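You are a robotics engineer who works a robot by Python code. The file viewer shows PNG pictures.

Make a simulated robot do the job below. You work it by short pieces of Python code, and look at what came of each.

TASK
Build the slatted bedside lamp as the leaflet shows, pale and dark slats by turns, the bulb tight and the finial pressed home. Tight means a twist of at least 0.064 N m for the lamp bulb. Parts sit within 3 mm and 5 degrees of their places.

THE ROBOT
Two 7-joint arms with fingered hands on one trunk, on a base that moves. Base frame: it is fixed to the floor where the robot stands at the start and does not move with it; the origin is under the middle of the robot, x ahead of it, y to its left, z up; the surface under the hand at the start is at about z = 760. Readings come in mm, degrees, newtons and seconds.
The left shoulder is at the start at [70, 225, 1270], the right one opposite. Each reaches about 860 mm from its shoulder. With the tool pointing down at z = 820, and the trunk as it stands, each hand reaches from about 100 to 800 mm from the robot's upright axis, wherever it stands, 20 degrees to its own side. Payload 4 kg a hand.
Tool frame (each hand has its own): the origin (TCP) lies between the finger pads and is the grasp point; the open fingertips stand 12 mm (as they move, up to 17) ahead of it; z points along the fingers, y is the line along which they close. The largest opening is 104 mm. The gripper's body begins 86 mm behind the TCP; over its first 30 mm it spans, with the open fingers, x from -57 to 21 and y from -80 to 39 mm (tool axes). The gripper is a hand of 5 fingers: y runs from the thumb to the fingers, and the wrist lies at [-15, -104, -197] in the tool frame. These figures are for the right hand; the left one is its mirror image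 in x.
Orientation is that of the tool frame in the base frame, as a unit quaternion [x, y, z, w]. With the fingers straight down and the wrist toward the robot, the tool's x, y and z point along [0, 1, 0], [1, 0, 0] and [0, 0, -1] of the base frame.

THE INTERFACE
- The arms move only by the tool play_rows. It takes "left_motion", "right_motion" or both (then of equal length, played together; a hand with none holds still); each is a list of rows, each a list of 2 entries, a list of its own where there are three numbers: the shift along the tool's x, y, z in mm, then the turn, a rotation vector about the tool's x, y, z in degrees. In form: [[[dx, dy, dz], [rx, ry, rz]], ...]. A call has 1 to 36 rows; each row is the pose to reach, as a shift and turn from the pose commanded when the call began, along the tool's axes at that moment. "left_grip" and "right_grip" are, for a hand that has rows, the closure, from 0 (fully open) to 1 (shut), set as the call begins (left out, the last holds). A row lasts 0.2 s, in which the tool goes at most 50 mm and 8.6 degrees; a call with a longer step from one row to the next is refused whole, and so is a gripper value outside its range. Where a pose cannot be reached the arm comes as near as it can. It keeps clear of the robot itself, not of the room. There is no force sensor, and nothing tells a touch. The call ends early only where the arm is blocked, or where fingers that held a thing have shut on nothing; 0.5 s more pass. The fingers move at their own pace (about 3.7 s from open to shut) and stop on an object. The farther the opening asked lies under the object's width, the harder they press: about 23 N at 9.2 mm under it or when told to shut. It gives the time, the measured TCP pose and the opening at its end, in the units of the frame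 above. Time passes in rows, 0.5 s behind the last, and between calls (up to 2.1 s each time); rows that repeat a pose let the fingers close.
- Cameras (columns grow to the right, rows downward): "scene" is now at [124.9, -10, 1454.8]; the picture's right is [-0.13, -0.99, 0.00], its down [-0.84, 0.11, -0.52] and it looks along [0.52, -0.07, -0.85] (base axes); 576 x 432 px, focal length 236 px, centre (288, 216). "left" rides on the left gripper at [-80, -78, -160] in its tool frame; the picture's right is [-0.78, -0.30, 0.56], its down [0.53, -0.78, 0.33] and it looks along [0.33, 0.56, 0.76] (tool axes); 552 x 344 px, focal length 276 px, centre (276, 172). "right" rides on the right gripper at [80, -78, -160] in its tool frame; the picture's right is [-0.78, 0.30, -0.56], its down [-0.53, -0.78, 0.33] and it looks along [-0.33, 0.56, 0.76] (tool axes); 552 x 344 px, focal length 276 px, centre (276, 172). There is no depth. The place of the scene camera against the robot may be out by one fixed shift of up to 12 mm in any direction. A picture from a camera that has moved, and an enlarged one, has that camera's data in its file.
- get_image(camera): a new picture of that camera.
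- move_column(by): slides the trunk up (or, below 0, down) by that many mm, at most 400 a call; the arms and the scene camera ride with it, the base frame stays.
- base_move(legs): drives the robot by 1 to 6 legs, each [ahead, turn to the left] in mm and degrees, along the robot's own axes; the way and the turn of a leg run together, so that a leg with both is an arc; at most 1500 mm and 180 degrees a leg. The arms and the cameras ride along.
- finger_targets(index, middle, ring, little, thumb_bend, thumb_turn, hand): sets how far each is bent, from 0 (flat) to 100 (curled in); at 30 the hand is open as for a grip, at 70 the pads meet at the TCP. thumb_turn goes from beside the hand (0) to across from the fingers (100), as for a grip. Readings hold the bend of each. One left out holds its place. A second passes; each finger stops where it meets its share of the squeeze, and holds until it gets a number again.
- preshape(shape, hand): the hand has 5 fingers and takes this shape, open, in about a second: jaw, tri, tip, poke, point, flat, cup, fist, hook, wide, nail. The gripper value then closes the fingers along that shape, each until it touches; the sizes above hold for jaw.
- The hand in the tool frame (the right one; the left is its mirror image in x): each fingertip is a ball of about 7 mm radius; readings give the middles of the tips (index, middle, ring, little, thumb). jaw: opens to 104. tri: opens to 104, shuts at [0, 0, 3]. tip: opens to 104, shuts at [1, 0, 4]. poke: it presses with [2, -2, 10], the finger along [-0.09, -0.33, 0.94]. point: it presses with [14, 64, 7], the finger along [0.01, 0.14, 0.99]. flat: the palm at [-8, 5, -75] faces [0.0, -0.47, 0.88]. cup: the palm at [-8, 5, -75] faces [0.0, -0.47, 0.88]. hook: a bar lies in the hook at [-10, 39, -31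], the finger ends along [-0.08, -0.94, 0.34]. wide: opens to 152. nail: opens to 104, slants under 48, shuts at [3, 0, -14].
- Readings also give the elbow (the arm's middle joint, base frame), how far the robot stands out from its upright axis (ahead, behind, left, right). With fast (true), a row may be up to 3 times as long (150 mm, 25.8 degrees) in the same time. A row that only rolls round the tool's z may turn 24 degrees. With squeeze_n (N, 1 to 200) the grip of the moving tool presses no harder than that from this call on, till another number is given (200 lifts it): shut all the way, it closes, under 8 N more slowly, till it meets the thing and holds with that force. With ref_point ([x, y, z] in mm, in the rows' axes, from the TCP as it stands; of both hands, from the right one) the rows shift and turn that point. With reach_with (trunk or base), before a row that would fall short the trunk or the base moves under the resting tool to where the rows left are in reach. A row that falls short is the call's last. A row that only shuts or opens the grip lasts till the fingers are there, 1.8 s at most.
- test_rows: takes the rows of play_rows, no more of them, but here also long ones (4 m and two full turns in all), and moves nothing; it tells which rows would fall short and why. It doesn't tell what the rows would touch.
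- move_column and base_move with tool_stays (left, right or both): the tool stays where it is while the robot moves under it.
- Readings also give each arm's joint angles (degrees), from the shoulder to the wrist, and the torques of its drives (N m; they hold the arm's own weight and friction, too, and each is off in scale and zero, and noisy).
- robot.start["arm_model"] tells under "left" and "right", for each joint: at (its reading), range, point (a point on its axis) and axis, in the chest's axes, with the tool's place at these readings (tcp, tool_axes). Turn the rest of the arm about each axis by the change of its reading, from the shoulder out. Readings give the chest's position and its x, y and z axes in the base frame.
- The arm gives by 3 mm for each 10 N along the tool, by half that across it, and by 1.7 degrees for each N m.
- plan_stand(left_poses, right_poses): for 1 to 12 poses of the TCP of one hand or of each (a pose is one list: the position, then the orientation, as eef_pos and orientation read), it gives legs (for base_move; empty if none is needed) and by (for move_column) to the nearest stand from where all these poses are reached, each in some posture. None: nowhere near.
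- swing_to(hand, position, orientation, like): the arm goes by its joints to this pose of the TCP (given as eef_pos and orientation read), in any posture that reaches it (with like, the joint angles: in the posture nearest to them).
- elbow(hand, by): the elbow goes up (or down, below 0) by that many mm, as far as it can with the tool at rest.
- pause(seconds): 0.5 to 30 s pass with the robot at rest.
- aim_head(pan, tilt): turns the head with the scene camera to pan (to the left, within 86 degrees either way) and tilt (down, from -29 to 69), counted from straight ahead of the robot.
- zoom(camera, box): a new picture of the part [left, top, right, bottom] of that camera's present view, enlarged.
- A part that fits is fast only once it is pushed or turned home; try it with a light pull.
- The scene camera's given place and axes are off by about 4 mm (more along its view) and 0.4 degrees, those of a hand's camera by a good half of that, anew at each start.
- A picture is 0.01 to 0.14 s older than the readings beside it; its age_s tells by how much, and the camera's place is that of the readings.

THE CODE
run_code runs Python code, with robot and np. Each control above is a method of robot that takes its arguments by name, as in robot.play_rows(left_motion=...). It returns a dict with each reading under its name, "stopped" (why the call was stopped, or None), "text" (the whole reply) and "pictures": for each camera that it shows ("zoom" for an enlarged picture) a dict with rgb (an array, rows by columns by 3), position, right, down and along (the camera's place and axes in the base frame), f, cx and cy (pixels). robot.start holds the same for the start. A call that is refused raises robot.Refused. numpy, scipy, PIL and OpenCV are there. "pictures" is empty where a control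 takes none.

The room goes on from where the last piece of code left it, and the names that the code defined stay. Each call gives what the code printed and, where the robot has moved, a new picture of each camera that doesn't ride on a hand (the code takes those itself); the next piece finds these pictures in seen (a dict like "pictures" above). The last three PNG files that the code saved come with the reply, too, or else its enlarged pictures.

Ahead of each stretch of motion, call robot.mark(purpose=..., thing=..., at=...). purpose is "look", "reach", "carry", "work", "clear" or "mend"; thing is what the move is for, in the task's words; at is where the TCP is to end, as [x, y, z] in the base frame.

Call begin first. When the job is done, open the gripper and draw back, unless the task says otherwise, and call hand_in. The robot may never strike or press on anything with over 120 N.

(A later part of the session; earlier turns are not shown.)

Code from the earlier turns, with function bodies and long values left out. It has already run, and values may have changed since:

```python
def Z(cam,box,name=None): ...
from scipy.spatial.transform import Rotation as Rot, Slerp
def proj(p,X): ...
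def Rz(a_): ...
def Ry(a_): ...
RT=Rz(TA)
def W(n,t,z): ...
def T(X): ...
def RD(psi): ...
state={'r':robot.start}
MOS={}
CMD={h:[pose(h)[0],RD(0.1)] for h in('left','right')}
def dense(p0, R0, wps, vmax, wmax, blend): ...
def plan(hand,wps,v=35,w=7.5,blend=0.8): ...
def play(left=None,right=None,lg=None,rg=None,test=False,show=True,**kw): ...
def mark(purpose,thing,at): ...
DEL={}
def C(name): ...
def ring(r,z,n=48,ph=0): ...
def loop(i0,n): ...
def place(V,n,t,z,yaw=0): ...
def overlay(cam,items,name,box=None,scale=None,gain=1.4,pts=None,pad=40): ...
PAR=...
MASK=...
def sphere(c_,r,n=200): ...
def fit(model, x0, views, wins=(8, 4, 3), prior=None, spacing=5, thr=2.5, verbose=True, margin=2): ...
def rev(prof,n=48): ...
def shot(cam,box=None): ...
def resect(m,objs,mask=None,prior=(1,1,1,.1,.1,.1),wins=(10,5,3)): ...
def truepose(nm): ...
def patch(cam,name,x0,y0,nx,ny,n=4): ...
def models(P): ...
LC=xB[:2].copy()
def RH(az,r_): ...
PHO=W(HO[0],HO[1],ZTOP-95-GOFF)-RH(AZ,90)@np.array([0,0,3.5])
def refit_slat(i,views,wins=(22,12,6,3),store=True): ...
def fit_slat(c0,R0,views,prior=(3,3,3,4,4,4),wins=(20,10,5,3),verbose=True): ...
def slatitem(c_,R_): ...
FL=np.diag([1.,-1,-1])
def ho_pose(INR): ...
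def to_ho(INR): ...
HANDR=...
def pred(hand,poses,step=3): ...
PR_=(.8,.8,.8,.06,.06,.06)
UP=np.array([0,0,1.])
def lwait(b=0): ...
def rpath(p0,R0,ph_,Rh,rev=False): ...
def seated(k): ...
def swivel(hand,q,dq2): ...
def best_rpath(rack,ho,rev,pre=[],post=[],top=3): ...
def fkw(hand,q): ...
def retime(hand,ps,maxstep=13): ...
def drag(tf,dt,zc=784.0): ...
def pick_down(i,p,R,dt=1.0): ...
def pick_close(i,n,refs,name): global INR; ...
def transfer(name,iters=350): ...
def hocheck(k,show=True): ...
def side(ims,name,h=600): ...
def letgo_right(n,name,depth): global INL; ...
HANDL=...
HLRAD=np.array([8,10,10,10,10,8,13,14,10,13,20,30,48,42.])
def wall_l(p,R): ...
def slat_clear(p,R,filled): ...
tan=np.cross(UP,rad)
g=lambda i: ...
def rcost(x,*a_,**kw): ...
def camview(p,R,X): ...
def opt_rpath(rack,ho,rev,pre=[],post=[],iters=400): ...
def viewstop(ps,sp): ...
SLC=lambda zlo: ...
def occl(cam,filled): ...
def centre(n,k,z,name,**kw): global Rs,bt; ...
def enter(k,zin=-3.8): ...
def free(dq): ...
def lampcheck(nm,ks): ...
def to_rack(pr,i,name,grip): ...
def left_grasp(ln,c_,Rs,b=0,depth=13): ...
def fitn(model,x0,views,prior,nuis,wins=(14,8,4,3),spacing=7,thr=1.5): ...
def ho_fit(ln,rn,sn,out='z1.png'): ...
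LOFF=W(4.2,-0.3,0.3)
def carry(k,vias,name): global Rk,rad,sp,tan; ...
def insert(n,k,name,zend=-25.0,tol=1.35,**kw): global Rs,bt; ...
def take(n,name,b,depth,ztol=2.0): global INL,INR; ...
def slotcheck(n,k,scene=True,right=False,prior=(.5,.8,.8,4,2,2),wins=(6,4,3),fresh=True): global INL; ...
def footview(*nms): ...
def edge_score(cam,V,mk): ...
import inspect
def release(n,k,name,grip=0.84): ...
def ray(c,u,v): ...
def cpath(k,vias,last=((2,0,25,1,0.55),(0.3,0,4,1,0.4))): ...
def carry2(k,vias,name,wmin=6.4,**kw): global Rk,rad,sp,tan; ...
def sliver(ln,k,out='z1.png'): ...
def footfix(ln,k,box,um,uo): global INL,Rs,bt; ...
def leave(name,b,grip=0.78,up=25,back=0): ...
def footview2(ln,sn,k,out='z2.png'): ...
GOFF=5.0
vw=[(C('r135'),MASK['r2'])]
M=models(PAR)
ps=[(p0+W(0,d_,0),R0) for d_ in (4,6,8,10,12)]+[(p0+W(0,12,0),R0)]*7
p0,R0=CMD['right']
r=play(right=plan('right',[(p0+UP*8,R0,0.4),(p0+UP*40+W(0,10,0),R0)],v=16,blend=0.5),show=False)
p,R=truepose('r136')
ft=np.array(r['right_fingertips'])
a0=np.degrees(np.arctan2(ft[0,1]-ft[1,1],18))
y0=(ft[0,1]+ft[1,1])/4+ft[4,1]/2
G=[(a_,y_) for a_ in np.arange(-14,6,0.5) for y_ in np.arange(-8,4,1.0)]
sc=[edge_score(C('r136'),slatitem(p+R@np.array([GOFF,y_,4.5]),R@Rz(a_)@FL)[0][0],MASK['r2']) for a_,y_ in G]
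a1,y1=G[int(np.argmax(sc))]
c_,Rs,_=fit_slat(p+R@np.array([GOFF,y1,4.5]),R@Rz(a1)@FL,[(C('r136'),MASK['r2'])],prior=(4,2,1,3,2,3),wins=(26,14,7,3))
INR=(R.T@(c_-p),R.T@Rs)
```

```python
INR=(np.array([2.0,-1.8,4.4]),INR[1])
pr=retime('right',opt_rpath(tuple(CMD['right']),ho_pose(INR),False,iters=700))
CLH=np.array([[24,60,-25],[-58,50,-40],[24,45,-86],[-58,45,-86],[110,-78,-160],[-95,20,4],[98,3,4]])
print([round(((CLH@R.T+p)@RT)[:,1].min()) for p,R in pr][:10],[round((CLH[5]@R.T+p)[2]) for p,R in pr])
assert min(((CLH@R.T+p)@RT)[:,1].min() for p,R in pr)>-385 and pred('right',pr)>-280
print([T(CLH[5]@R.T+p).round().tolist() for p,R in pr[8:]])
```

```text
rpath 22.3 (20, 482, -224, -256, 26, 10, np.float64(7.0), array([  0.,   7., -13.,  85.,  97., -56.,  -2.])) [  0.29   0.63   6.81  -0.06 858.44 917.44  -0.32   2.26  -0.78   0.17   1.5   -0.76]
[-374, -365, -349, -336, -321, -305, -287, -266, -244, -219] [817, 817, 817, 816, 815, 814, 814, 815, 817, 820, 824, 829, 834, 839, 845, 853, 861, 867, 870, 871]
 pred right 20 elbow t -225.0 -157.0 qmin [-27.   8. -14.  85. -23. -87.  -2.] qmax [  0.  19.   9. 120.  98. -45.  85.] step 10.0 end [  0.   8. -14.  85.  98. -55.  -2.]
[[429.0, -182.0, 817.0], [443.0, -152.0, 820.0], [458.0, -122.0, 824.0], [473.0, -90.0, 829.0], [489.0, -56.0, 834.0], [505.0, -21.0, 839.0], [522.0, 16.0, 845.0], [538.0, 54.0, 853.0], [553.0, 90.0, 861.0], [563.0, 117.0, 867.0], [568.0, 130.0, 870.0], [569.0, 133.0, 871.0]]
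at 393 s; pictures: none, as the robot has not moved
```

```python
HANDR[:4]=np.array([INR[0]+INR[1]@[a_,b_,0] for a_ in (95,-95) for b_ in (11,-11)])
transfer('dark slat',600)
take(137,'dark slat',0,10,ztol=1.0)
```

```text
rpath 22.4 (20, 483, -215, -245, 27, 11, np.float64(7.0), array([ -0.,   7., -12.,  85.,  97., -56.,  -1.])) [  0.24   0.7    9.4    6.72 859.   941.14  -4.2    1.85  -2.39   0.33   1.96   2.08]
t 397.4 stopped None chest [ 118.79  108.8  1350.1 ]
  left T [ 557.19  130.84 1097.9 ] y [ 0.26 -0.96  0.  ] z [ 0.  0. -1.] w 18.9 q [ 69.  39. -76. 116.  76. -60.  -0.] elbow [ 439.  529. 1257.]
  right T [560.38 127.43 968.6 ] y [ 0.96  0.26 -0.1 ] z [-0.26  0.97 -0.  ] w 16.7 q [  2.  12. -19.  84. 103. -51.  -2.] elbow [ 216. -179. 1027.]
   right meas-cmd [0.7  0.98 0.95] [-0.01  0.21 -0.05]
[[9.2, 11.5, 4.9], [-8.5, 14.2, 5.3], [-25.4, -5.1, -64.4], [-36.8, -5.7, -71.3], [-0.3, -19.7, 2.9]]
L true-cmd [-3.93  0.45 -1.22] R true-cmd [-0.23  1.3   0.72]
fitn [-0.06  0.64  4.22 -0.79 -0.11 -0.15] nuis [0.   1.22 0.22] ['n115 0.36', 'n209 0.87', 'n45 0.38']
slat top [ 557.85  127.23 1065.67] axis [0.006, -0.001, 1.0]
   left meas-cmd [-4.59 -0.25  0.7 ] [-0.1  -0.05  0.1 ]
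L true-cmd [-4.46 -0.18 -0.06] R true-cmd [-0.31  1.57  0.5 ]
fitn [ 0.63 -0.03  0.54  0.42 -0.15  0.03] nuis [0.   2.25 0.67] ['n130 0.53', 'n192 0.74', 'n46 0.39']
slat top [ 558.03  126.86 1066.08] axis [0.007, -0.003, 1.0]
centring [ 0.71  0.25 -0.75]
   left meas-cmd [-4.41 -0.12  1.1 ] [-0.22 -0.07  0.22]
400.6 3.4 [[-8.0, 7.7, 3.7], [9.6, 9.5, 3.9], [24.7, -6.9, -64.3], [35.8, -6.7, -68.7], [0.1, -9.6, 3.3]]
L true-cmd [-4.28 -0.05  0.21] R true-cmd [-0.24  1.64  0.56]
fitn [ 0.5   0.18  0.49 -0.5  -0.28 -0.18] nuis [0.   1.83 0.56] ['n127 0.41', 'n177 0.91', 'n45 0.54']
slat top [ 558.25  126.79 1066.  ] axis [0.011, -0.004, 1.0]
in tool [ 2.1  -0.9   4.69]
   right meas-cmd [0.76 1.29 0.95] [0.01 0.4  0.01]
402.4 3.4 [[-8.0, 7.7, 3.7], [8.4, 8.4, 3.5], [25.4, -4.3, -65.9], [37.3, -6.0, -70.3], [0.1, -9.6, 3.3]]
L true-cmd [-4.3  -0.06  0.17] R true-cmd [-0.23  1.57  0.6 ]
fitn [ 0.09  0.79 -0.89 -3.03 -0.47 -0.4 ] nuis [0.   2.18 0.59] ['n130 0.40', 'n183 0.65', 'n46 0.53']
slat top [ 558.1   126.79 1066.13] axis [0.02, -0.011, 1.0]
in tool [ 1.91 -1.03  4.53] bottom [ -0.04  -3.08 184.91]
at 402 s; pictures: scene, z1.png, z2.png, z3.png
```

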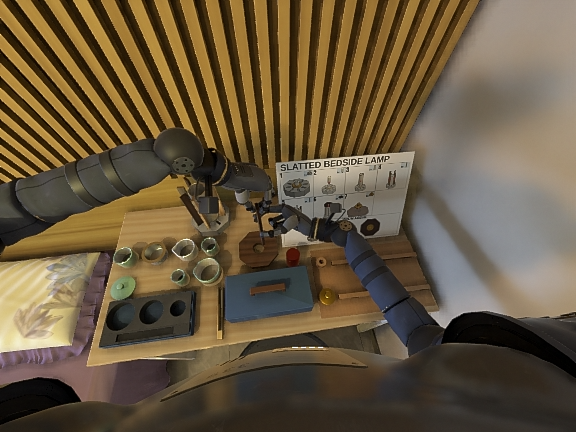

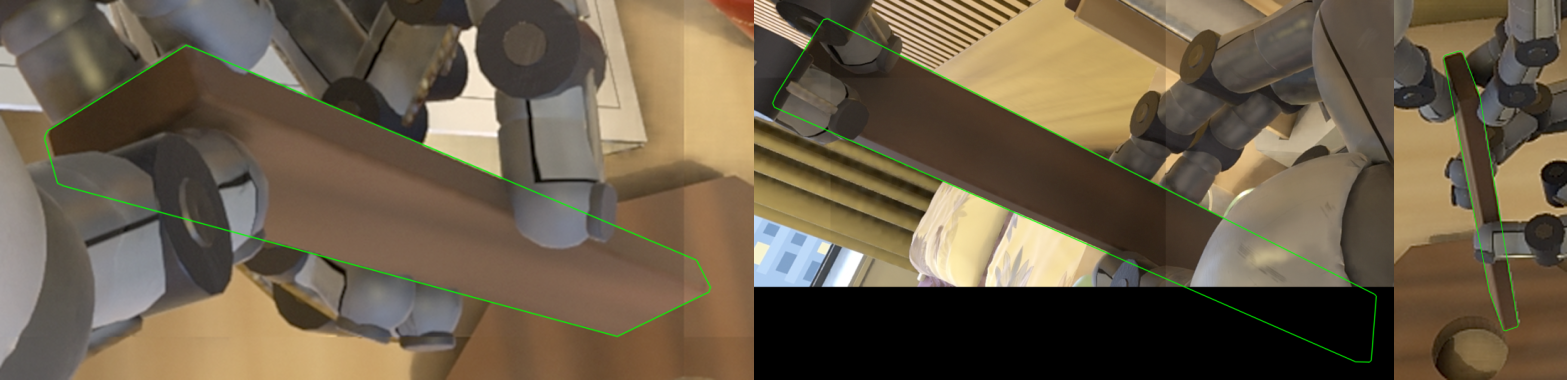

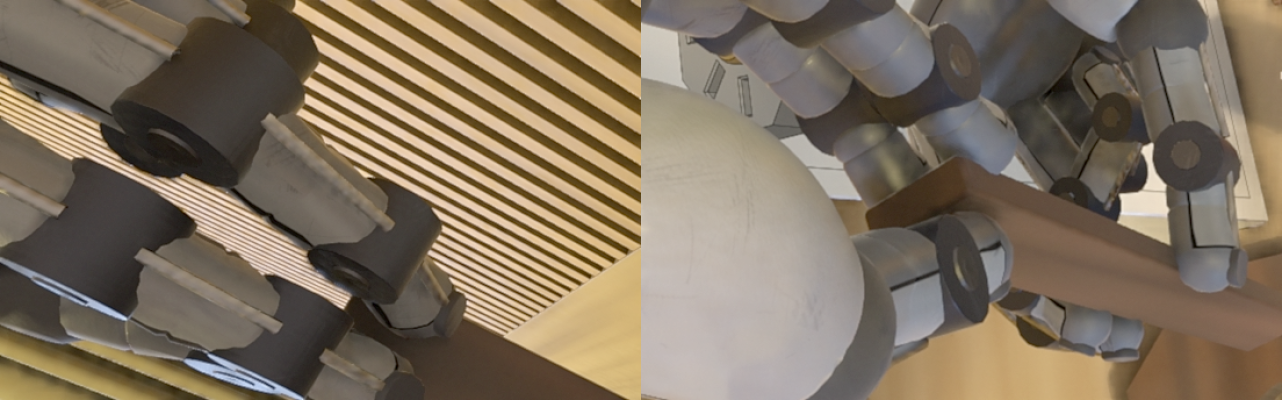

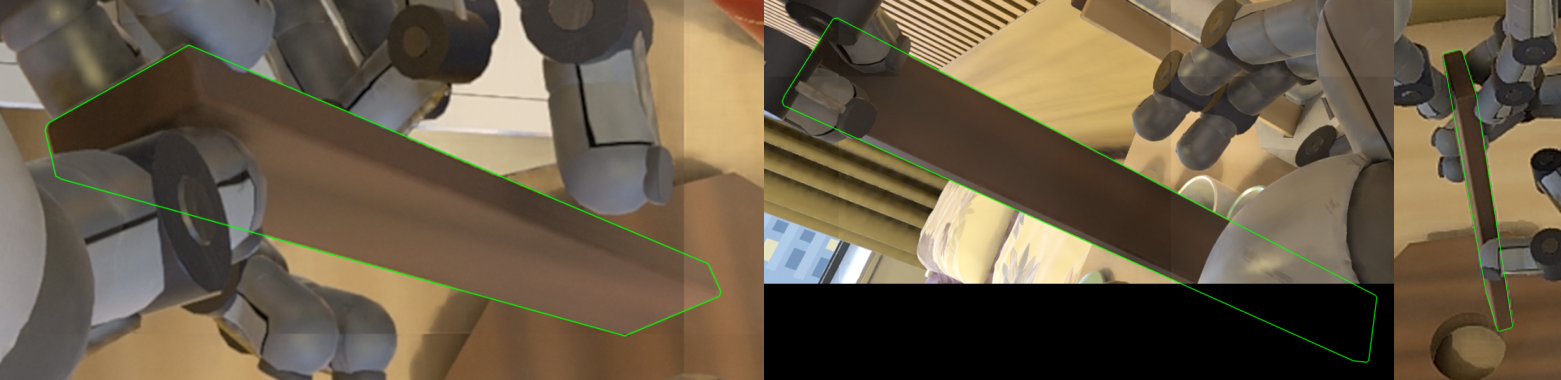

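```python
carry2(5,[(85,0,62,0.7,1),(25,0,40,1,0.7)],'dark slat')
bt,Rs=slotcheck(141,5)
```

```text
pred left 15 elbow t 521.0 571.0 qmin [ 59.  38. -78.  92.  67. -58.  -6.] qmax [ 66.  49. -75. 115.  76. -44.   5.] step 3.0 end [ 59.  47. -76.  92.  69. -44.  -2.]
15 [208. 199. 178. 153. 131. 114.  99.  85.  75.  69.  67.  66.  66.] [183. 165. 138. 110.  84.  63.  48.  32.  17.   9.   6.   6.   6.]
t 405.7 stopped None chest [ 119.21  110.17 1349.3 ]
  left T [690.22 285.15 982.2 ] y [ 0.71 -0.7   0.01] z [ 0.01  0.   -1.  ] w 5.1 q [ 58.  48. -75.  93.  69. -44.  -1.] elbow [ 391.  567. 1228.]
  right T [560.33 127.83 968.6 ] y [ 0.96  0.26 -0.1 ] z [-0.26  0.97 -0.  ] w 41.4 q [  2.  12. -19.  85. 103. -51.  -2.] elbow [ 218. -177. 1026.]
   left meas-cmd [-5.24  1.81 -1.13] [0.12 0.18 0.12]
5.1 [[-8.0, 7.7, 3.7], [9.1, 8.5, 2.9], [25.4, -4.3, -65.9], [37.3, -6.0, -70.3], [-0.2, -9.9, 2.7]] [18.56, 2.81, 6.58, 3.03, 0.04, 0.8, -0.09]
fit [-0.07 -0.5   0.07  0.92 -2.    0.54] +- [0.31 0.19 0.16 0.24 0.05 0.06] ['v0/0 n155 0.19', 'v1/0 n54 0.25']
true-cmd [-4.42  1.31 -0.82] foot in tool [  2.47  -9.16 184.82] 
FOOT (rad,tan,z) [-2.18 -7.7   3.55] rot [-2.18  0.49  0.93]
at 406 s; pictures: scene, z1.png
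```

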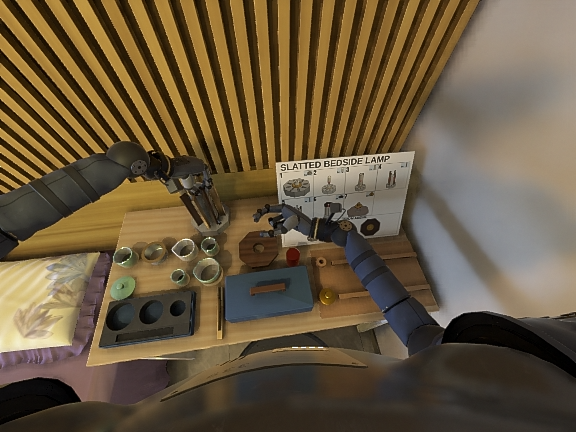

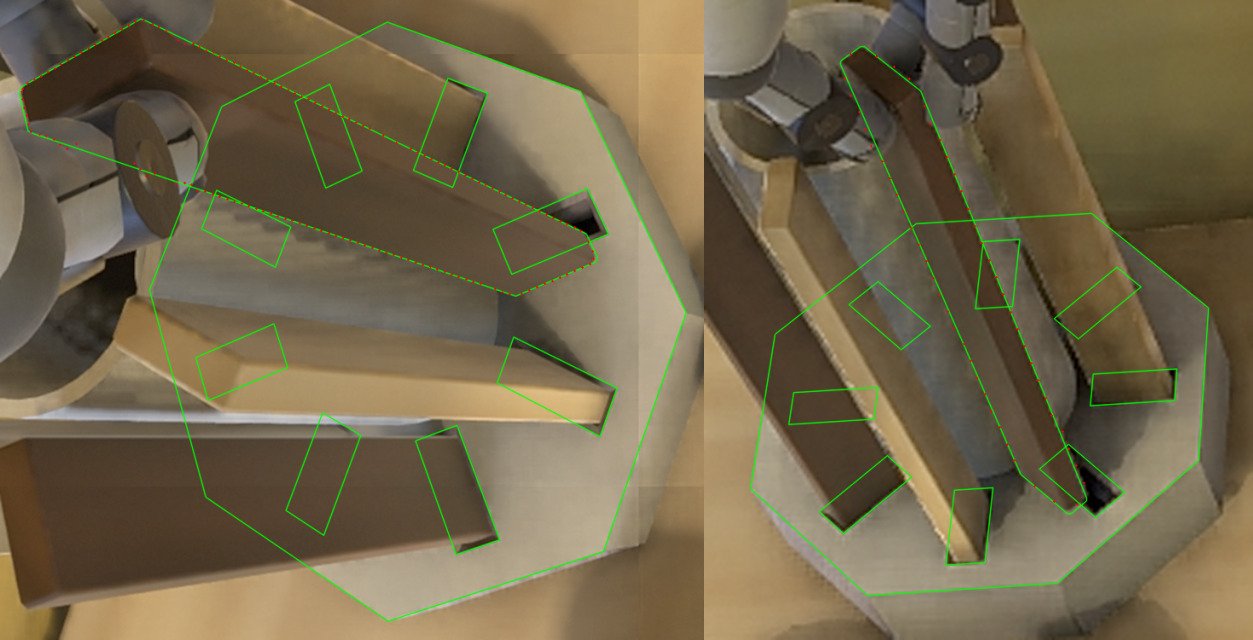

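```python
bt=bt-tan*1.5
centre(142,5,1.0,'dark slat')
insert(143,5,'dark slat',zend=-9,tol=1.45)
```

```text
left meas-cmd [-3.49  0.32 -0.05] [ 0.13  0.3  -0.05]
406.6 [18.42, 3.7, 6.84, 2.94, 0.2, 0.79, -0.12]
fit [-0.02 -0.01  0.   -0.12 -0.04 -0.11] +- [0.3  0.18 0.17 0.24 0.05 0.06] ['v0/0 n163 0.17', 'v1/0 n54 0.42']
true-cmd [-4.67  0.55 -0.39] foot in tool [  2.16  -9.3  184.84] 
FOOT (rad,tan,z) [1.23 1.27 1.6 ] rot [-0.2  -0.15 -0.18]
   left meas-cmd [-5.79  2.02 -0.87] [0.16 0.04 0.14]
407.3 [18.06, 3.57, 6.85, 3.17, 0.17, 0.85, -0.12]
fit [-0.24 -0.23  0.06 -0.17 -0.03  0.02] +- [0.3  0.18 0.17 0.23 0.04 0.06] ['v0/0 n161 0.17', 'v1/0 n52 0.27']
true-cmd [-5.22  1.13 -0.23] foot in tool [  2.44  -9.32 185.08] 
FOOT (rad,tan,z) [-0.74  0.13  0.94] rot [0.28 0.17 0.23]
   left meas-cmd [-4.59  0.75  0.36] [0.16 0.04 0.14]
enter dq [ 0.87 -0.77 -0.02 -0.25  0.01 -0.18 -0.01]
fit [-0.26 -0.13  0.09 -0.39 -0.25 -0.33] +- [0.33 0.19 0.18 0.26 0.13 0.14] ['v0/0 n151 0.14', 'v1/0 n49 0.19']
true-cmd [-5.02  0.67  0.2 ] foot in tool [  1.57 -10.07 185.29] 
FOOT (rad,tan,z) [ 0.8  -0.43 -3.63] rot [-0.06 -0.18 -0.22]
   left meas-cmd [-5.51 -0.69  0.04] [0.16 0.04 0.14]
seat dq [ 0.13 -0.43 -0.21 -0.23 -0.11 -0.09  0.09] [[-9.5, 8.0, 4.0], [9.1, 8.5, 2.9], [25.4, -4.3, -65.9], [37.3, -6.0, -70.3], [-0.3, -9.6, 1.7]]
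at 410 s; pictures: scene, z1.png
```

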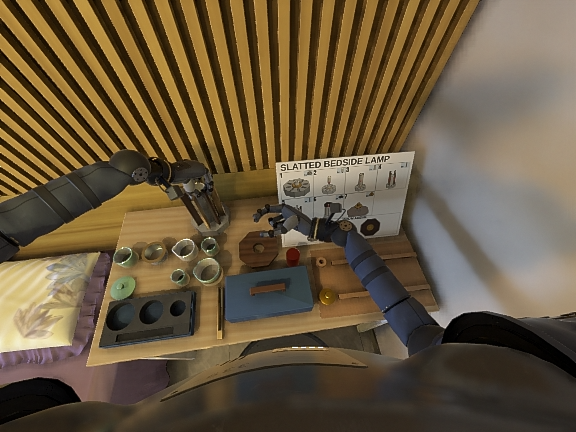

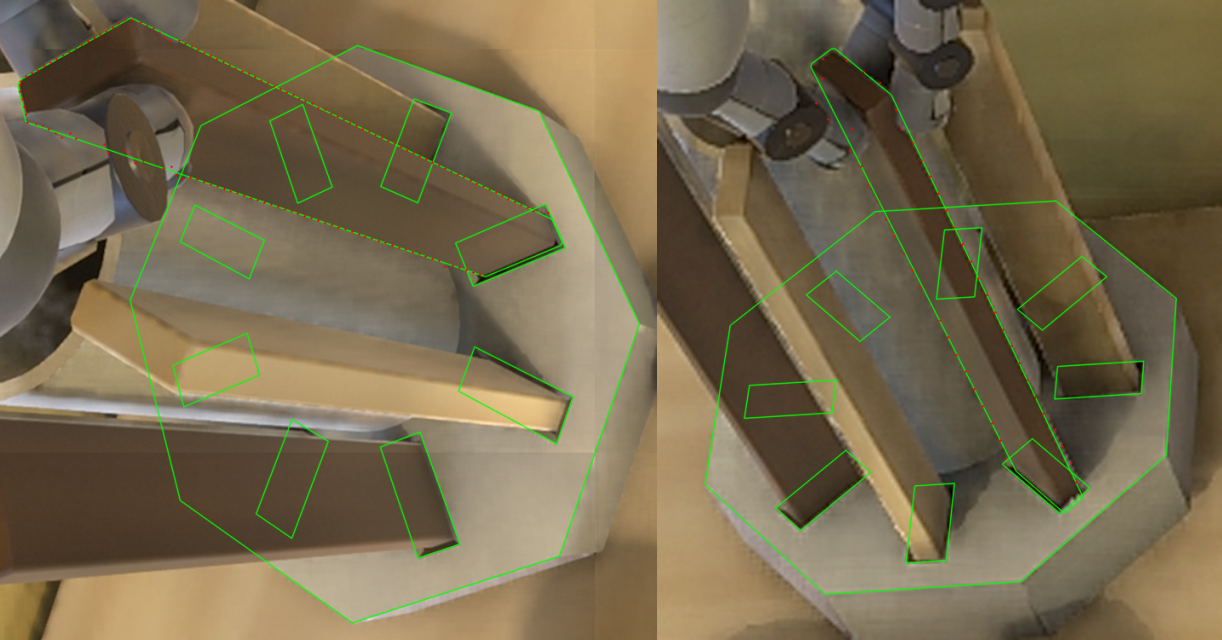

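```python
release(147,5,'dark slat',grip=0.85);FILLED=[4,0,6,2,7,1,3,5]
side([g(Z('scene',[280,195,340,240])['rgb']),g(Z('scene',[335,190,395,235])['rgb'])],'z2.png',560)
print(list(MOS.keys())[:20])
c=C('l3');u=proj(c,W(582,152,776));print(u)
side([overlay(C(nm),[M['cap']] if not isinstance(M['cap'],list) else M['cap'],None,pad=60) for nm in ('l3','l137','s2')],'z3.png',480)
```

```text
left meas-cmd [-5.51 -0.69  0.14] [0.16 0.04 0.14]
411.1 16.1 [[-9.0, 15.0, 3.7], [8.9, 13.8, 3.0], [24.5, -6.0, -56.5], [36.8, -7.3, -63.3], [-0.2, -15.9, 2.9]]
['s0', 'l0', 'r0', 's1', 'l1', 'r1', 's2', 'r2', 's3', 'l3', 'l4', 'l5', 'l6', 's6', 'l7', 'l8', 'l9', 'l10', 'l11', 'l12']
[1197.6  1882.93]
at 411 s; pictures: scene, z1.png, z2.png, z3.png
```

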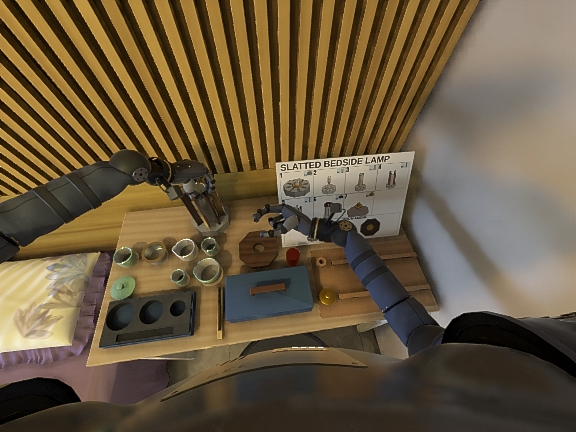

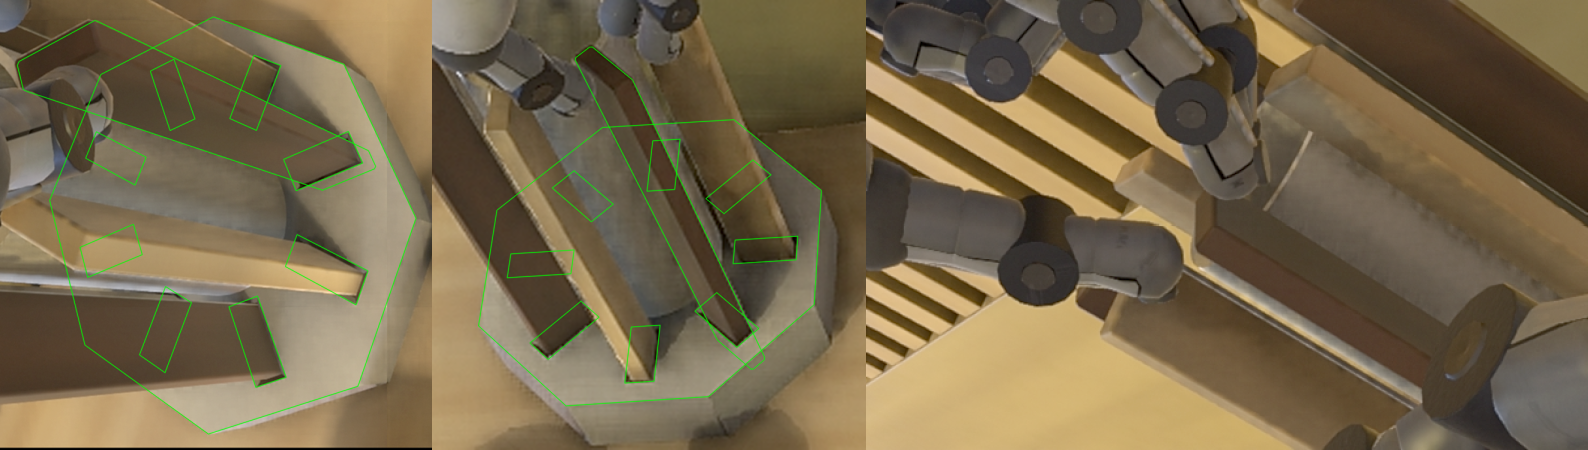

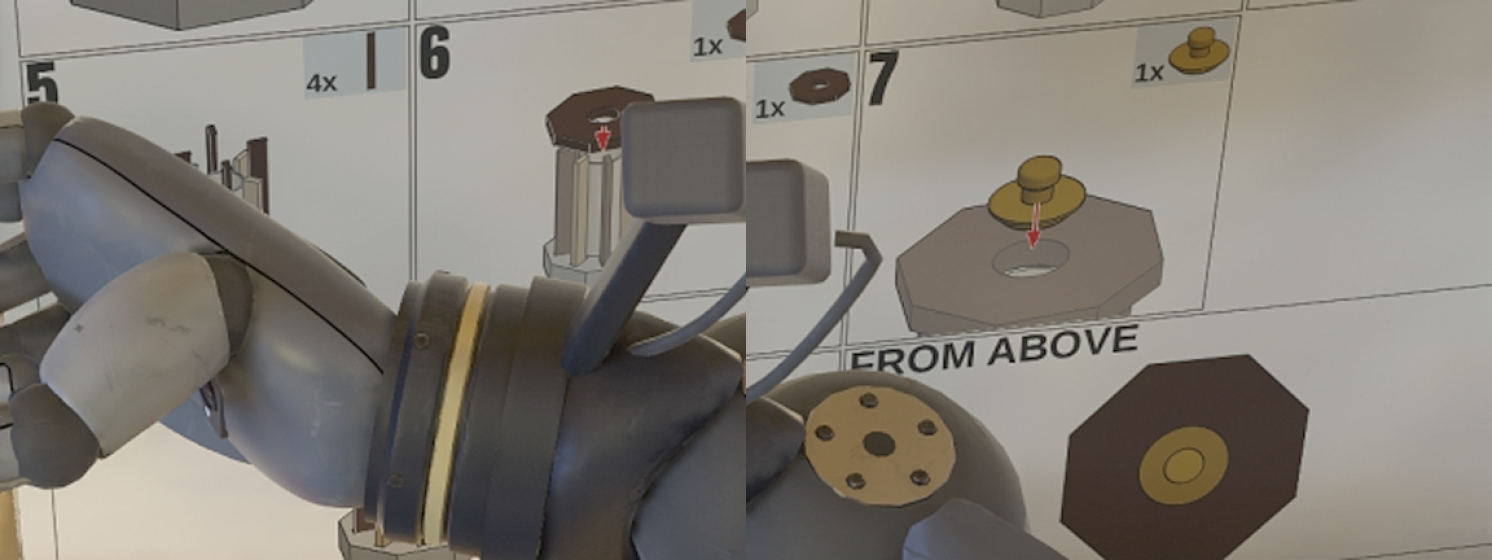

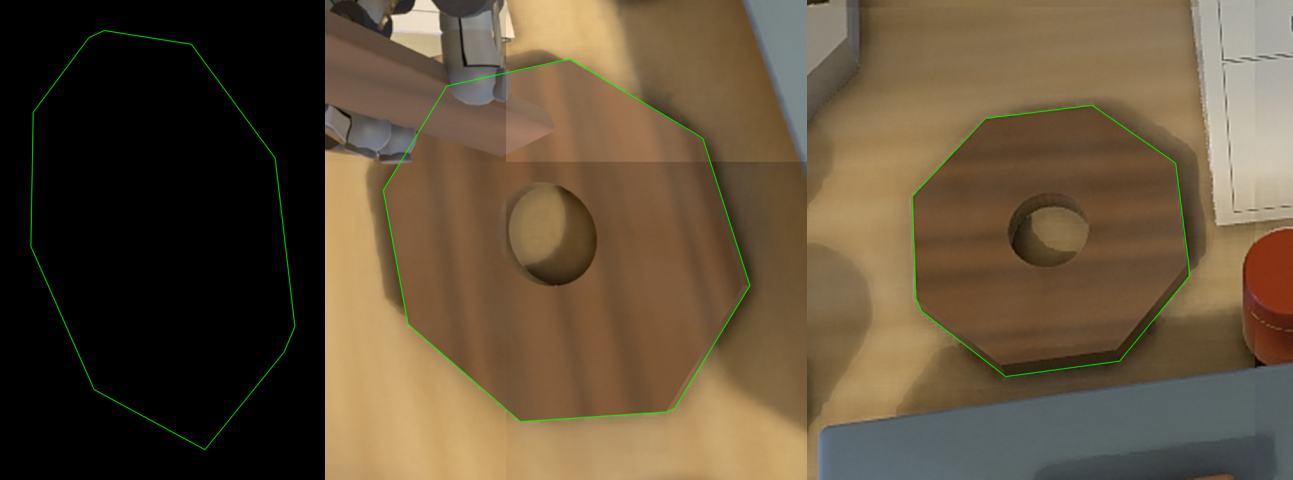

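```python
zr=Z('right',[230,110,368,196]);zs=Z('scene',[240,190,312,244])
side([g(zr['rgb']),g(zs['rgb'])],'z1.png',600)
print(zr['rgb'].shape,zs['rgb'].shape,state['r']['right_fingertips'],PAR['cap'],PAR.keys())
ims=[]
for nm in ('l3','l4','l28','r81','s2','r120','s133'):
    c=C(nm);u=proj(c,W(392,-52,780));d=np.linalg.norm(np.array(c['position'])-W(392,-52,780));h=int(45*c['f']/d*1.3);print(nm,u,d,h)
    ims.append(overlay(c,[],None,box=[int(u[0])-h,int(u[1])-h,int(u[0])+h,int(u[1])+h]))
side(ims[:4],'z2.png',390);side(ims[4:],'z3.png',390)
```

```text
(344, 552, 3) (432, 576, 3) [[8.7, 27.5, 3.9], [-8.3, 27.9, 3.4], [-25.2, -7.2, -56.0], [-35.7, -8.1, -61.7], [-0.1, -29.0, 3.5]] [582.27 151.96 776.78   0.65  66.11  18.  ] dict_keys(['base', 'cap', 'leaf', 'sl', 'wall'])
l3 [1866.99  955.98] 317.5718516683856 203
l4 [1868.47  833.37] 213.60267431344428 302
l28 [1854.55  495.94] 537.7503047359703 120
r81 [1118.94 1273.87] 215.5814046601325 300
s2 [1315.2  1185.19] 777.2658284441119 71
r120 [ 818.4  1938.99] 244.03147451837788 265
s133 [1315.29 1185.12] 777.6183656455262 71
at 411 s; pictures: z1.png, z2.png, z3.png
```

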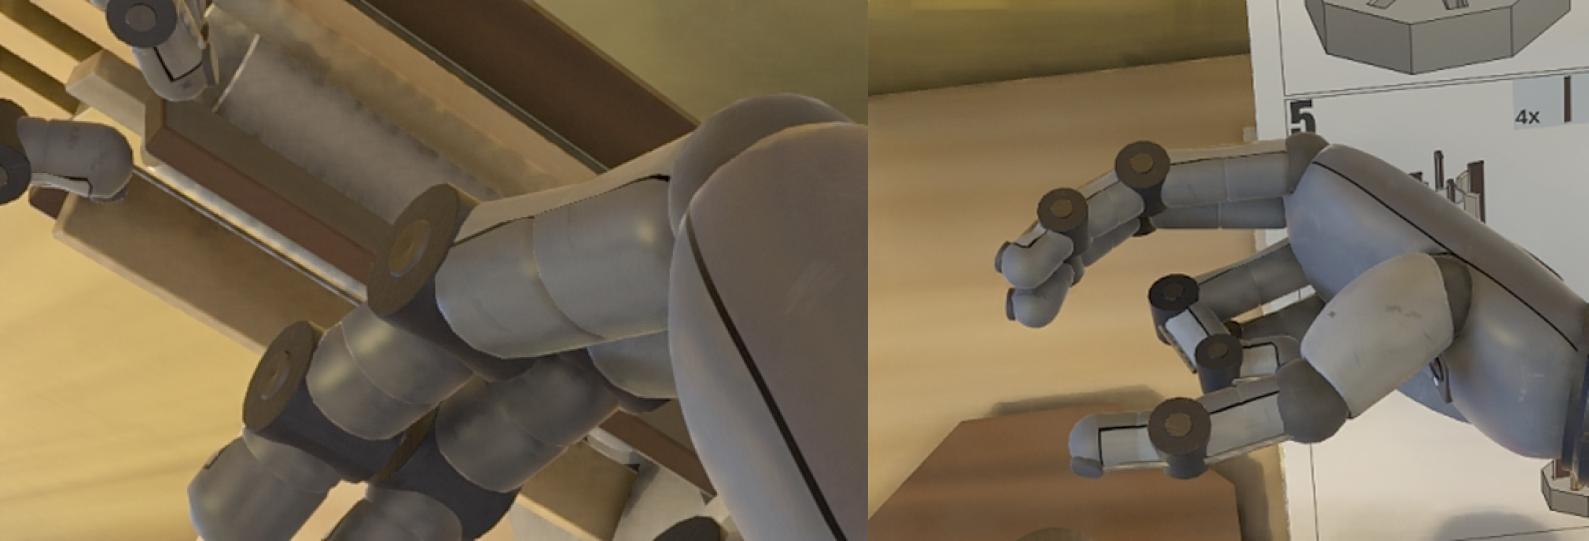

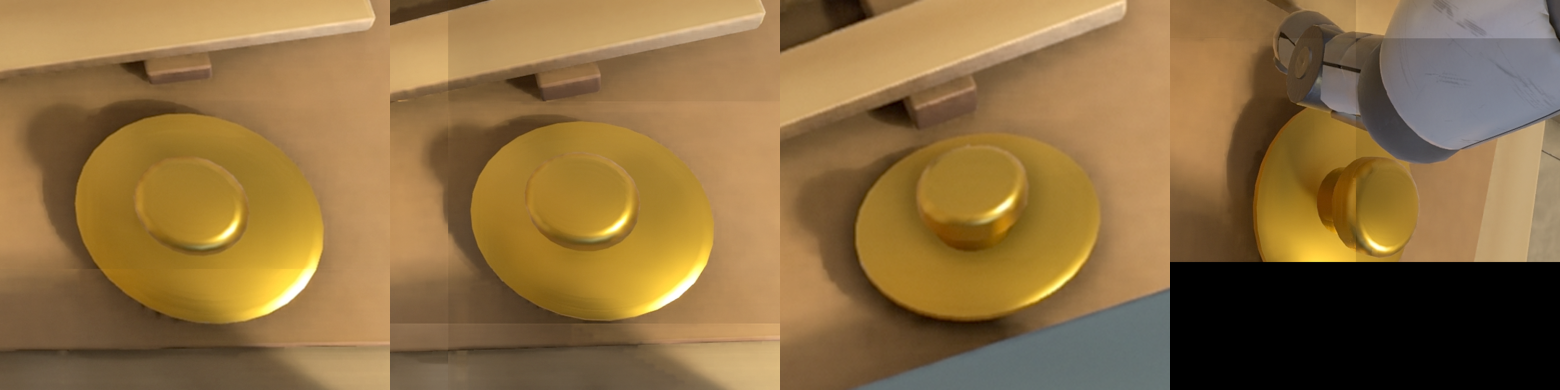

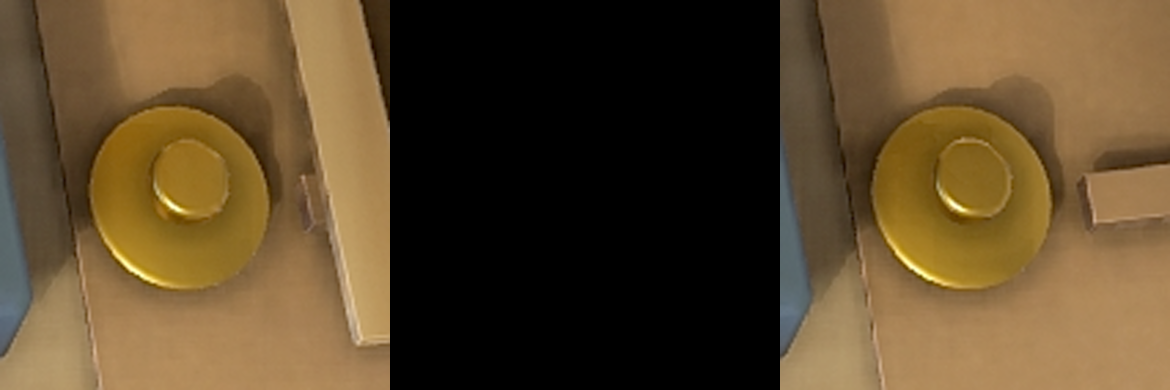

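```python
patch('scene','s148',170,150,2,2);DEL['s148']=resect(MOS['s148'],['leaf','base'],prior=PR_,wins=(4,2))
patch('right','r148',138,86,2,2);DEL['r148']=DEL['r140'];p,R=truepose('r148');cs,cr=C('s148'),C('r148')
def s_uv(x,y): return ((240+(x-868)/721*72)*4,(190+y/541*54)*4)
def r_uv(x,y): return ((230+x/868*138)*4,(110+y/541*86)*4)
def onx(c,uv,x): o=R.T@(np.array(c['position'])-p);d=R.T@ray(c,*uv);return o+d*(x-o[0])/d[0]
for nm,a,b in (('PIP',(1141,163),(408,250)),('DIP',(1062,208),(275,373))):
    print(nm,[ (onx(cs,s_uv(*a),x).round(1).tolist(),onx(cr,r_uv(*b),x).round(1).tolist()) for x in (17,19,21)])
print('pip edge',onx(cs,s_uv(1141,140),19),'tip',onx(cs,s_uv(1026,266),8.7),'thumbtip',onx(cs,s_uv(1098,438),0),'thumb IP',onx(cs,s_uv(1179,423),9),'thumb mcp',onx(cs,s_uv(1310,400),0),'nail',onx(cs,s_uv(1070,468),0),onx(cs,s_uv(995,255),8.7))
```

```text
PIP [([17.0, 43.2, -36.1], [17.0, 44.6, -31.0]), ([19.0, 41.6, -35.7], [19.0, 40.9, -35.1]), ([21.0, 39.9, -35.4], [21.0, 37.2, -39.1])]
DIP [([17.0, 37.1, -10.9], [17.0, 37.1, -9.3]), ([19.0, 35.5, -10.7], [19.0, 33.6, -14.1]), ([21.0, 33.9, -10.4], [21.0, 30.1, -18.8])]
pip edge [ 19.    49.4  -38.47] tip [ 8.7  28.57  3.49] thumbtip [  0.   -26.66   2.5 ] thumb IP [  9.   -36.74 -17.53] thumb mcp [  0.   -38.18 -53.16] nail [  0.   -32.5   12.23] [ 8.7  35.68 10.18]
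at 411 s; pictures: 1906_zoom.png, 1907_zoom.png, 1908_zoom.png
```

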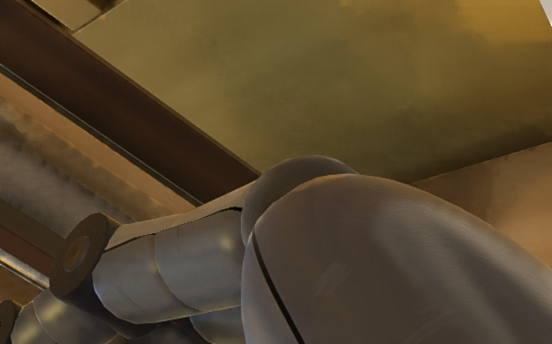

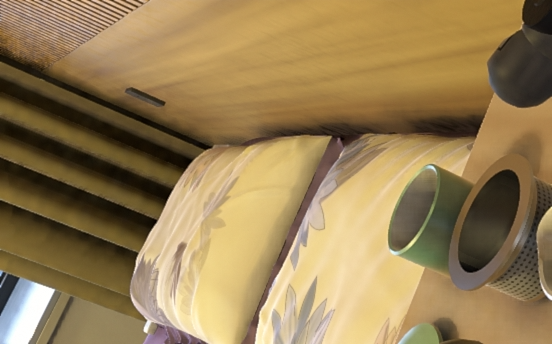

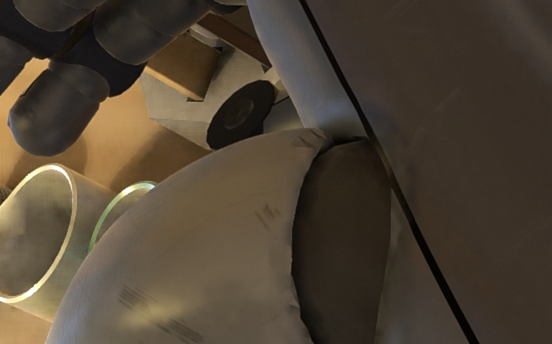

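```python
def finm(x):
    n,t,zf,rf,zk,rk,hk=x
    return [(place(rev([(rf,0),(rf,-1.5)]),n,t,zf,0),'hull'),(place(rev([(rk-2,0),(rk-0.6,-0.6),(rk,-2),(rk,-hk)]),n,t,zk,0),'hull')]
vs=['l3','l4','l28','r81','s2','s133'];vw=[(C(v),MASK['r2'] if v[0]=='r' else None) for v in vs]
xF=[391.5,-51.5,778,24,797,10,8]
xF,pts=fit(finm,xF,vw,wins=(14,8,5,3),prior=(5,5,6,2,6,2,3),thr=1.5)
side([overlay(C(v),finm(xF),None,pad=20) for v in vs[1:5]],'z1.png',390)
def holem(x): return [(place(ring(x[3],0),x[0],x[1],x[2],0),loop(0,48))]
vs=['l137','l121','s2','s148'];xH,pts=fit(holem,[582.3,152,776.8,18],[(C(v),None) for v in vs],wins=(5,3),prior=(.3,.3,.3,2),thr=1.0)
side([overlay(C(v),holem(xH),None,pad=20,gain=2) for v in vs],'z2.png',390)
```

```text
fit [393.55 -49.59 771.47  24.61 794.84  10.05   2.95] +- [0.02 0.04 0.16 0.02 0.26 0.04 0.48] ['v0/0 n104 0.95', 'v0/1 n48 1.13', 'v1/0 n135 0.98', 'v1/1 n67 0.94', 'v2/0 n48 1.31', 'v2/1 n48 0.99', 'v3/0 n6 0.23', 'v4/0 n48 0.59', 'v5/0 n48 0.76']
fit [582.06 152.23 776.93  19.6 ] +- [0.1  0.06 0.26 0.06] ['v0/0 n47 0.40', 'v1/0 n48 0.48', 'v2/0 n48 0.23', 'v3/0 n48 0.34']
at 411 s; pictures: z1.png, z2.png
```

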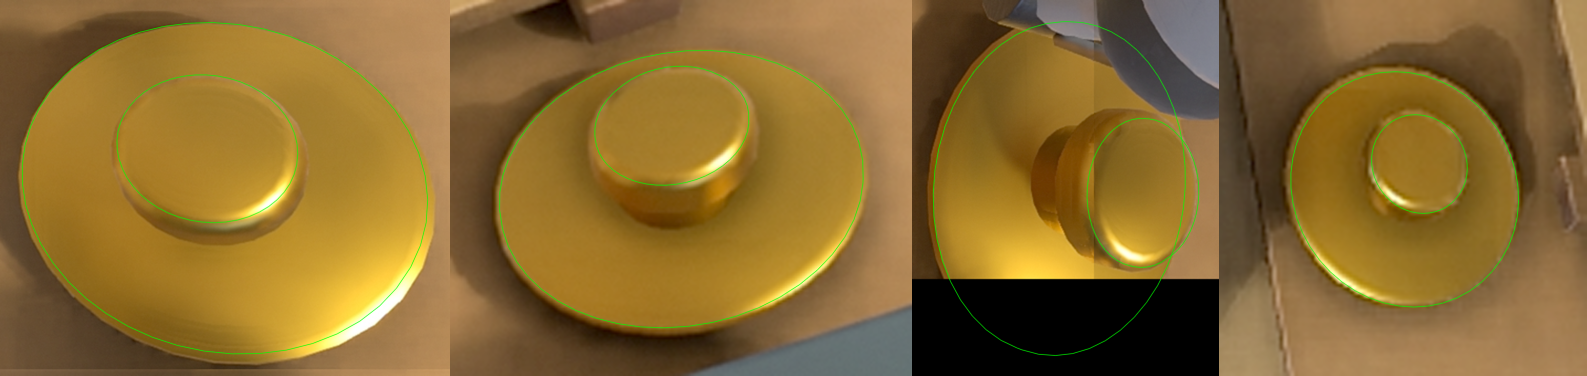

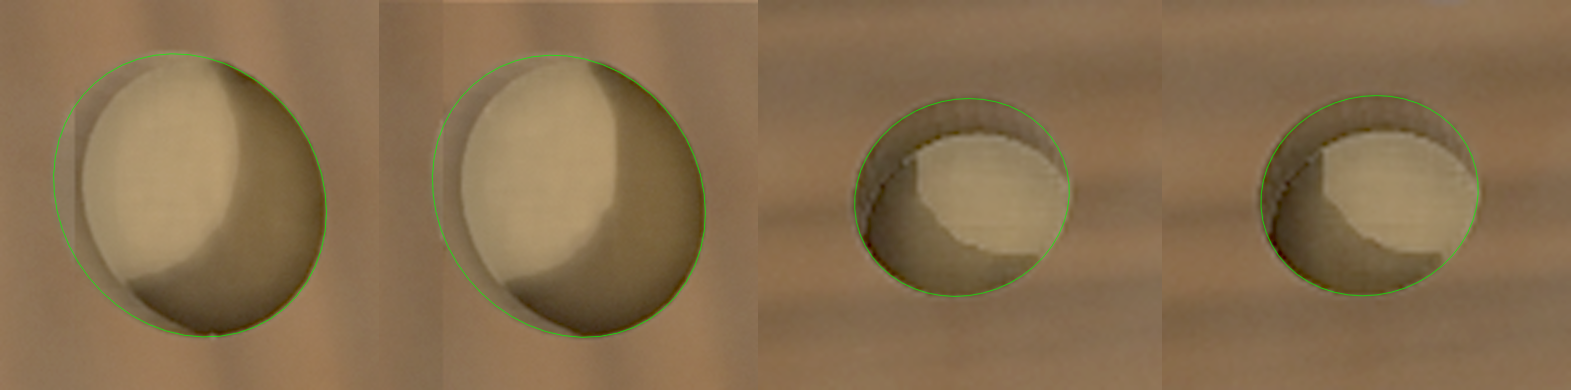

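```python
print([ (j['range']) for j in robot.start['arm_model']['right']['joints']] if 'joints' in robot.start['arm_model']['right'] else robot.start['arm_model']['right'])
FP=np.array([393.3,-49.8]);p0,R0=CMD['right'];q0=state['r']['right_joint angles']
for ps_ in (-20,0,20,40):
    Rf=RD(ps_);sl=Slerp([0,1],Rot.from_matrix([R0,Rf]))
    pr=dense(p0,R0,[(W(470,10,935),sl(0.55).as_matrix()),(W(FP[0]+3,FP[1]-3,870),Rf),(W(*FP,825),Rf,0.6)],35,7.6,1.0)
    print(ps_);pred('right',pr)
    for pl_ in (20,40):
        pr2=pr+dense(*pr[-1],[(W(*FP,793),Rf),(W(*FP,870),Rf),(W(560,150,1020),RD((ps_+pl_)/2)),(W(*LC,1040),RD(pl_)),(W(*LC,990),RD(pl_))],35,7.6,1.0);pred('right',pr2)
```

```text
{'at': [25.68, 7.62, -15.84, 128.21, 4.53, -115.16, 18.99], 'range': [[-66.0, 170.0], [-23.0, 147.0], [-147.0, 147.0], [2.0, 144.0], [-164.0, 164.0], [-115.0, 115.0], [-172.0, 172.0]], 'point': [[69.8, -155.1, 0.1], [69.8, -225.1, 0.1], [112.3, -238.2, -88.4], [229.3, -263.4, -287.0], [289.4, -232.9, -211.5], [379.5, -170.8, -31.4], [412.6, -170.8, -75.3]], 'axis': [[0.0, -1.0, -0.0001], [-0.9011, 0.0, -0.4335], [0.4297, -0.1325, -0.8932], [0.1906, -0.9536, 0.2332], [0.4278, 0.2945, 0.8546], [0.2598, -0.9456, 0.1958], [0.6018, 0.0, -0.7986]], 'slides': [False, False, False, False, False, False, False], 'tcp': [484.0, -155.8, -228.6], 'tool_axes': [[0.0, 1.0, 0.0], [1.0, 0.0, 0.0], [0.0, 0.0, -1.0]]}
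-20
 pred right 18 elbow t -280.0 -180.0 qmin [-33.  12. -29.  85. -36. -69.  -2.] qmax [  1.  31. -18. 132. 103. -38.  61.] step 13.0 end [-33.  15. -29. 120. -36. -64.  61.]
 pred right 41 elbow t -280.0 26.0 qmin [-33. -23. -40.  46. -36. -96.  -2.] qmax [ 47.  31. -18. 132. 103. -38.  63.] step 13.0 end [ 47. -23. -38.  46.  -4. -65.  29.]
 pred right 41 elbow t -280.0 25.0 qmin [-33. -23. -40.  46. -36. -95.  -2.] qmax [ 48.  31. -18. 132. 103. -38.  63.] step 13.0 end [ 48. -23. -34.  46.   9. -61.   2.]
0
 pred right 18 elbow t -299.0 -179.0 qmin [-34.  12. -26.  85. -22. -60.  -2.] qmax [  1.  35. -19. 132. 103. -41.  43.] step 11.0 end [-34.  22. -26. 122. -22. -53.  43.]
 pred right 41 elbow t -299.0 26.0 qmin [-34. -23. -39.  46. -23. -95.  -2.] qmax [ 48.  35. -19. 132. 103. -41.  44.] step 11.0 end [ 48. -23. -38.  46.  -4. -65.  29.]
 pred right 41 elbow t -299.0 25.0 qmin [-34. -23. -39.  46. -23. -94.  -2.] qmax [ 49.  35. -19. 132. 103. -41.  44.] step 11.0 end [ 49. -23. -35.  46.  10. -61.   2.]
20
 pred right 18 elbow t -318.0 -179.0 qmin [-32.  12. -25.  85.  -4. -52.  -3.] qmax [  1.  39. -19. 130. 103. -44.  24.] step 10.0 end [-32.  30. -25. 122.  -4. -45.  22.]
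 pred right 41 elbow t -318.0 26.0 qmin [-32. -23. -39.  46.  -9. -94.  -3.] qmax [ 48.  39. -19. 132. 103. -43.  29.] step 11.0 end [ 48. -23. -39.  46.  -4. -65.  29.]
 pred right 41 elbow t -318.0 26.0 qmin [-32. -23. -39.  45.  -4. -92.  -3.] qmax [ 49.  39. -19. 132. 103. -43.  24.] step 11.0 end [ 49. -23. -36.  45.  12. -60.   3.]
40
 pred right 18 elbow t -334.0 -179.0 qmin [-27.  12. -26.  85.  18. -51.  -3.] qmax [  1.  43. -19. 127. 103. -41.   2.] step 10.0 end [-27.  38. -26. 120.  18. -41.  -2.]
 pred right 41 elbow t -334.0 27.0 qmin [-27. -23. -40.  46.  -6. -92.  -3.] qmax [ 48.  43. -19. 131. 103. -39.  29.] step 11.0 end [ 48. -23. -40.  46.  -3. -65.  29.]
 pred right 41 elbow t -334.0 26.0 qmin [-27. -23. -39.  45.  11. -90.  -3.] qmax [ 50.  43. -19. 131. 103. -39.   6.] step 11.0 end [ 49. -23. -37.  45.  13. -60.   4.]
at 411 s; pictures: none, as the robot has not moved
```

```python
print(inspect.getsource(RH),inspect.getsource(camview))
def Rh(az,pitch=0):
    a_=np.radians(az);z=W(np.cos(a_),np.sin(a_),0);return np.stack([UP,np.cross(z,UP),z],1)@Ry(-pitch)
PTS=np.array([W(*LC,1000),W(*LC,794),W(582,152,777),W(*FP,790)])
for P_,az,pt_ in (((500,-130,975),65,0),((500,-140,975),55,0),((520,-140,975),45,0),((490,-150,960),60,15),((520,-120,990),70,0)):
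    pr=dense(p0,R0,[(W(*P_),Rh(az,pt_))],35,7.6,1.0);print(P_,az,pt_);pred('right',pr);o,uv=camview(*pr[-1],PTS);print('  cam',T(o).round(),uv.round().tolist(),'wrist',T(pr[-1][0]+pr[-1][1]@[-15,-104,-197]).round())
m=MASK['r2'];print(type(m),getattr(m,'shape',None))
```

```text
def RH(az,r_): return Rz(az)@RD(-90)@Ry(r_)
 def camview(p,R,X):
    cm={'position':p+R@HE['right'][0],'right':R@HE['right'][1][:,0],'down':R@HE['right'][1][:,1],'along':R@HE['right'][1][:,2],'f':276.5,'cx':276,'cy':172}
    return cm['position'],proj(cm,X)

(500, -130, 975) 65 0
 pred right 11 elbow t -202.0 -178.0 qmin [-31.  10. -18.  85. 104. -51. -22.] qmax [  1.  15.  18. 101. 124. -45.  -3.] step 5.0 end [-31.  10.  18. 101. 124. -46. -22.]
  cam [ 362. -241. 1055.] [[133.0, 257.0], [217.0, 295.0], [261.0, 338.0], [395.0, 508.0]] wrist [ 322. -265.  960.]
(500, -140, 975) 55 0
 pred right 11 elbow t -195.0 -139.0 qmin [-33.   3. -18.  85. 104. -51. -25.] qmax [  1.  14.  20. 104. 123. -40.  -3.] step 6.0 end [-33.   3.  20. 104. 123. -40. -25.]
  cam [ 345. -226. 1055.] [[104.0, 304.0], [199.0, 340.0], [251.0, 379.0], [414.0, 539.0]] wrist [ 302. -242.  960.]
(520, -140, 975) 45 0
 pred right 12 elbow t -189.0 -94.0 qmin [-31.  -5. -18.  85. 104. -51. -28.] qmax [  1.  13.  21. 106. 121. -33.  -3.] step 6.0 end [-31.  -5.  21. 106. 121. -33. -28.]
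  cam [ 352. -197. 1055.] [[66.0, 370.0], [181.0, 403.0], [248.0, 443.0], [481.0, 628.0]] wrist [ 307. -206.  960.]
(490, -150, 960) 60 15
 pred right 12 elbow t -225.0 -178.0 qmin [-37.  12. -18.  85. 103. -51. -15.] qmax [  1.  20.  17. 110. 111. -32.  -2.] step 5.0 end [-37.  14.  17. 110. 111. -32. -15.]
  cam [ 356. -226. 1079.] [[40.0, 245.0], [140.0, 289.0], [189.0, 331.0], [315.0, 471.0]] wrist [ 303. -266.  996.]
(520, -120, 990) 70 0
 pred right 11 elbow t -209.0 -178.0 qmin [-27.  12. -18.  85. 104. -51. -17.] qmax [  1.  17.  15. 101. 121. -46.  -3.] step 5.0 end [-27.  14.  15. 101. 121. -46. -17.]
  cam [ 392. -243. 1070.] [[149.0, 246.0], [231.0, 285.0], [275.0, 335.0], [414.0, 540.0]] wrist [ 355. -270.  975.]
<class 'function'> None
at 411 s; pictures: none, as the robot has not moved
```

```python
pr=plan('right',[(W(505,-145,980),Rh(66))],v=35,w=7.6,blend=1.0);assert pred('right',pr)>-260
n,tx=play(right=pr,test=True);assert tx.startswith('every row'),tx
CR_=43.4
def capgrasp():
    c_=PAR['cap'];R=RD(45+c_[3]);return W(c_[0],c_[1],773.8)+R[:,1]*CR_,R
pg,Rg=capgrasp();p0,R0=CMD['left'];sl=Slerp([0,1],Rot.from_matrix([R0,Rg]))
pl=plan('left',[(p0+UP*25,R0,0.5),(W(632,205,985),sl(0.45).as_matrix()),(pg+LOFF+UP*75,sl(0.95).as_matrix()),(pg+LOFF+UP*24,Rg,0.55)],v=33,w=7.6,blend=0.8);pred('left',pl)
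def lamp_clear(p,R,ztop=961,rad_=57):
    X=(np.vstack([HANDL,[[0,-36,4],[9,36,4],[-9,36,4]]])@R.T+p-LOFF)@RT;rr=np.r_[HLRAD,8,8,8]
    return (np.hypot(np.maximum(0,np.linalg.norm(X[:,:2]-LC,axis=1)-rad_),np.maximum(0,X[:,2]-ztop))-rr).min()
print([round(lamp_clear(*a_)) for a_ in pl],min(wall_l(p-LOFF,R) for p,R in pl))
mark('clear','dark slat',pr[-1][0]);r=play(right=pr);assert not r['stopped']
n,tx=play(left=pl,test=True);print(tx[:200])
```

```text
pred right 12 elbow t -207.0 -178.0 qmin [-30.  12. -18.  85. 104. -51. -20.] qmax [  1.  16.  19. 100. 124. -46.  -3.] step 5.0 end [-30.  12.  19. 100. 124. -47. -20.]
 pred left 19 elbow t 372.0 571.0 qmin [ 33.  10. -76.  73.   0. -94.  -4.] qmax [ 59.  49. -73. 111.  71. -40. 110.] step 15.0 end [ 33.  10. -73.  73.   0. -89. 110.]
[-2, 7, 18, 20, 23, 30, 41, 51, 49, 40, 40, 47, 55, 61, 64, 65, 65, 65, 65] 67.33169286224518
t 413.9 stopped None chest [ 119.24  109.97 1349.8 ]
  left T [689.63 282.04 970.6 ] y [ 0.7  -0.71  0.05] z [ 0.04 -0.03 -1.  ] w 16.2 q [ 57.  48. -76.  92.  69. -40.  -3.] elbow [ 388.  571. 1227.]
  right T [ 505.33 -144.6   980.5 ] y [ 0.91 -0.41 -0.  ] z [ 0.41  0.91 -0.  ] w 41.4 q [-29.  12.  19. 100. 124. -48. -20.] elbow [  48. -191. 1062.]
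   right meas-cmd [0.33 0.4  0.5 ] [0.02 0.11 0.01]
every row is in reach
left fingertips at the last pose, as now bent (base frame): [[648.0, 102.0, 794.0], [636.0, 115.0, 795.0], [610.0, 115.0, 854.0], [602.0, 124.0, 860.0], [618.0, 90.0, 795.0]]
at 414 s; pictures: scene
```

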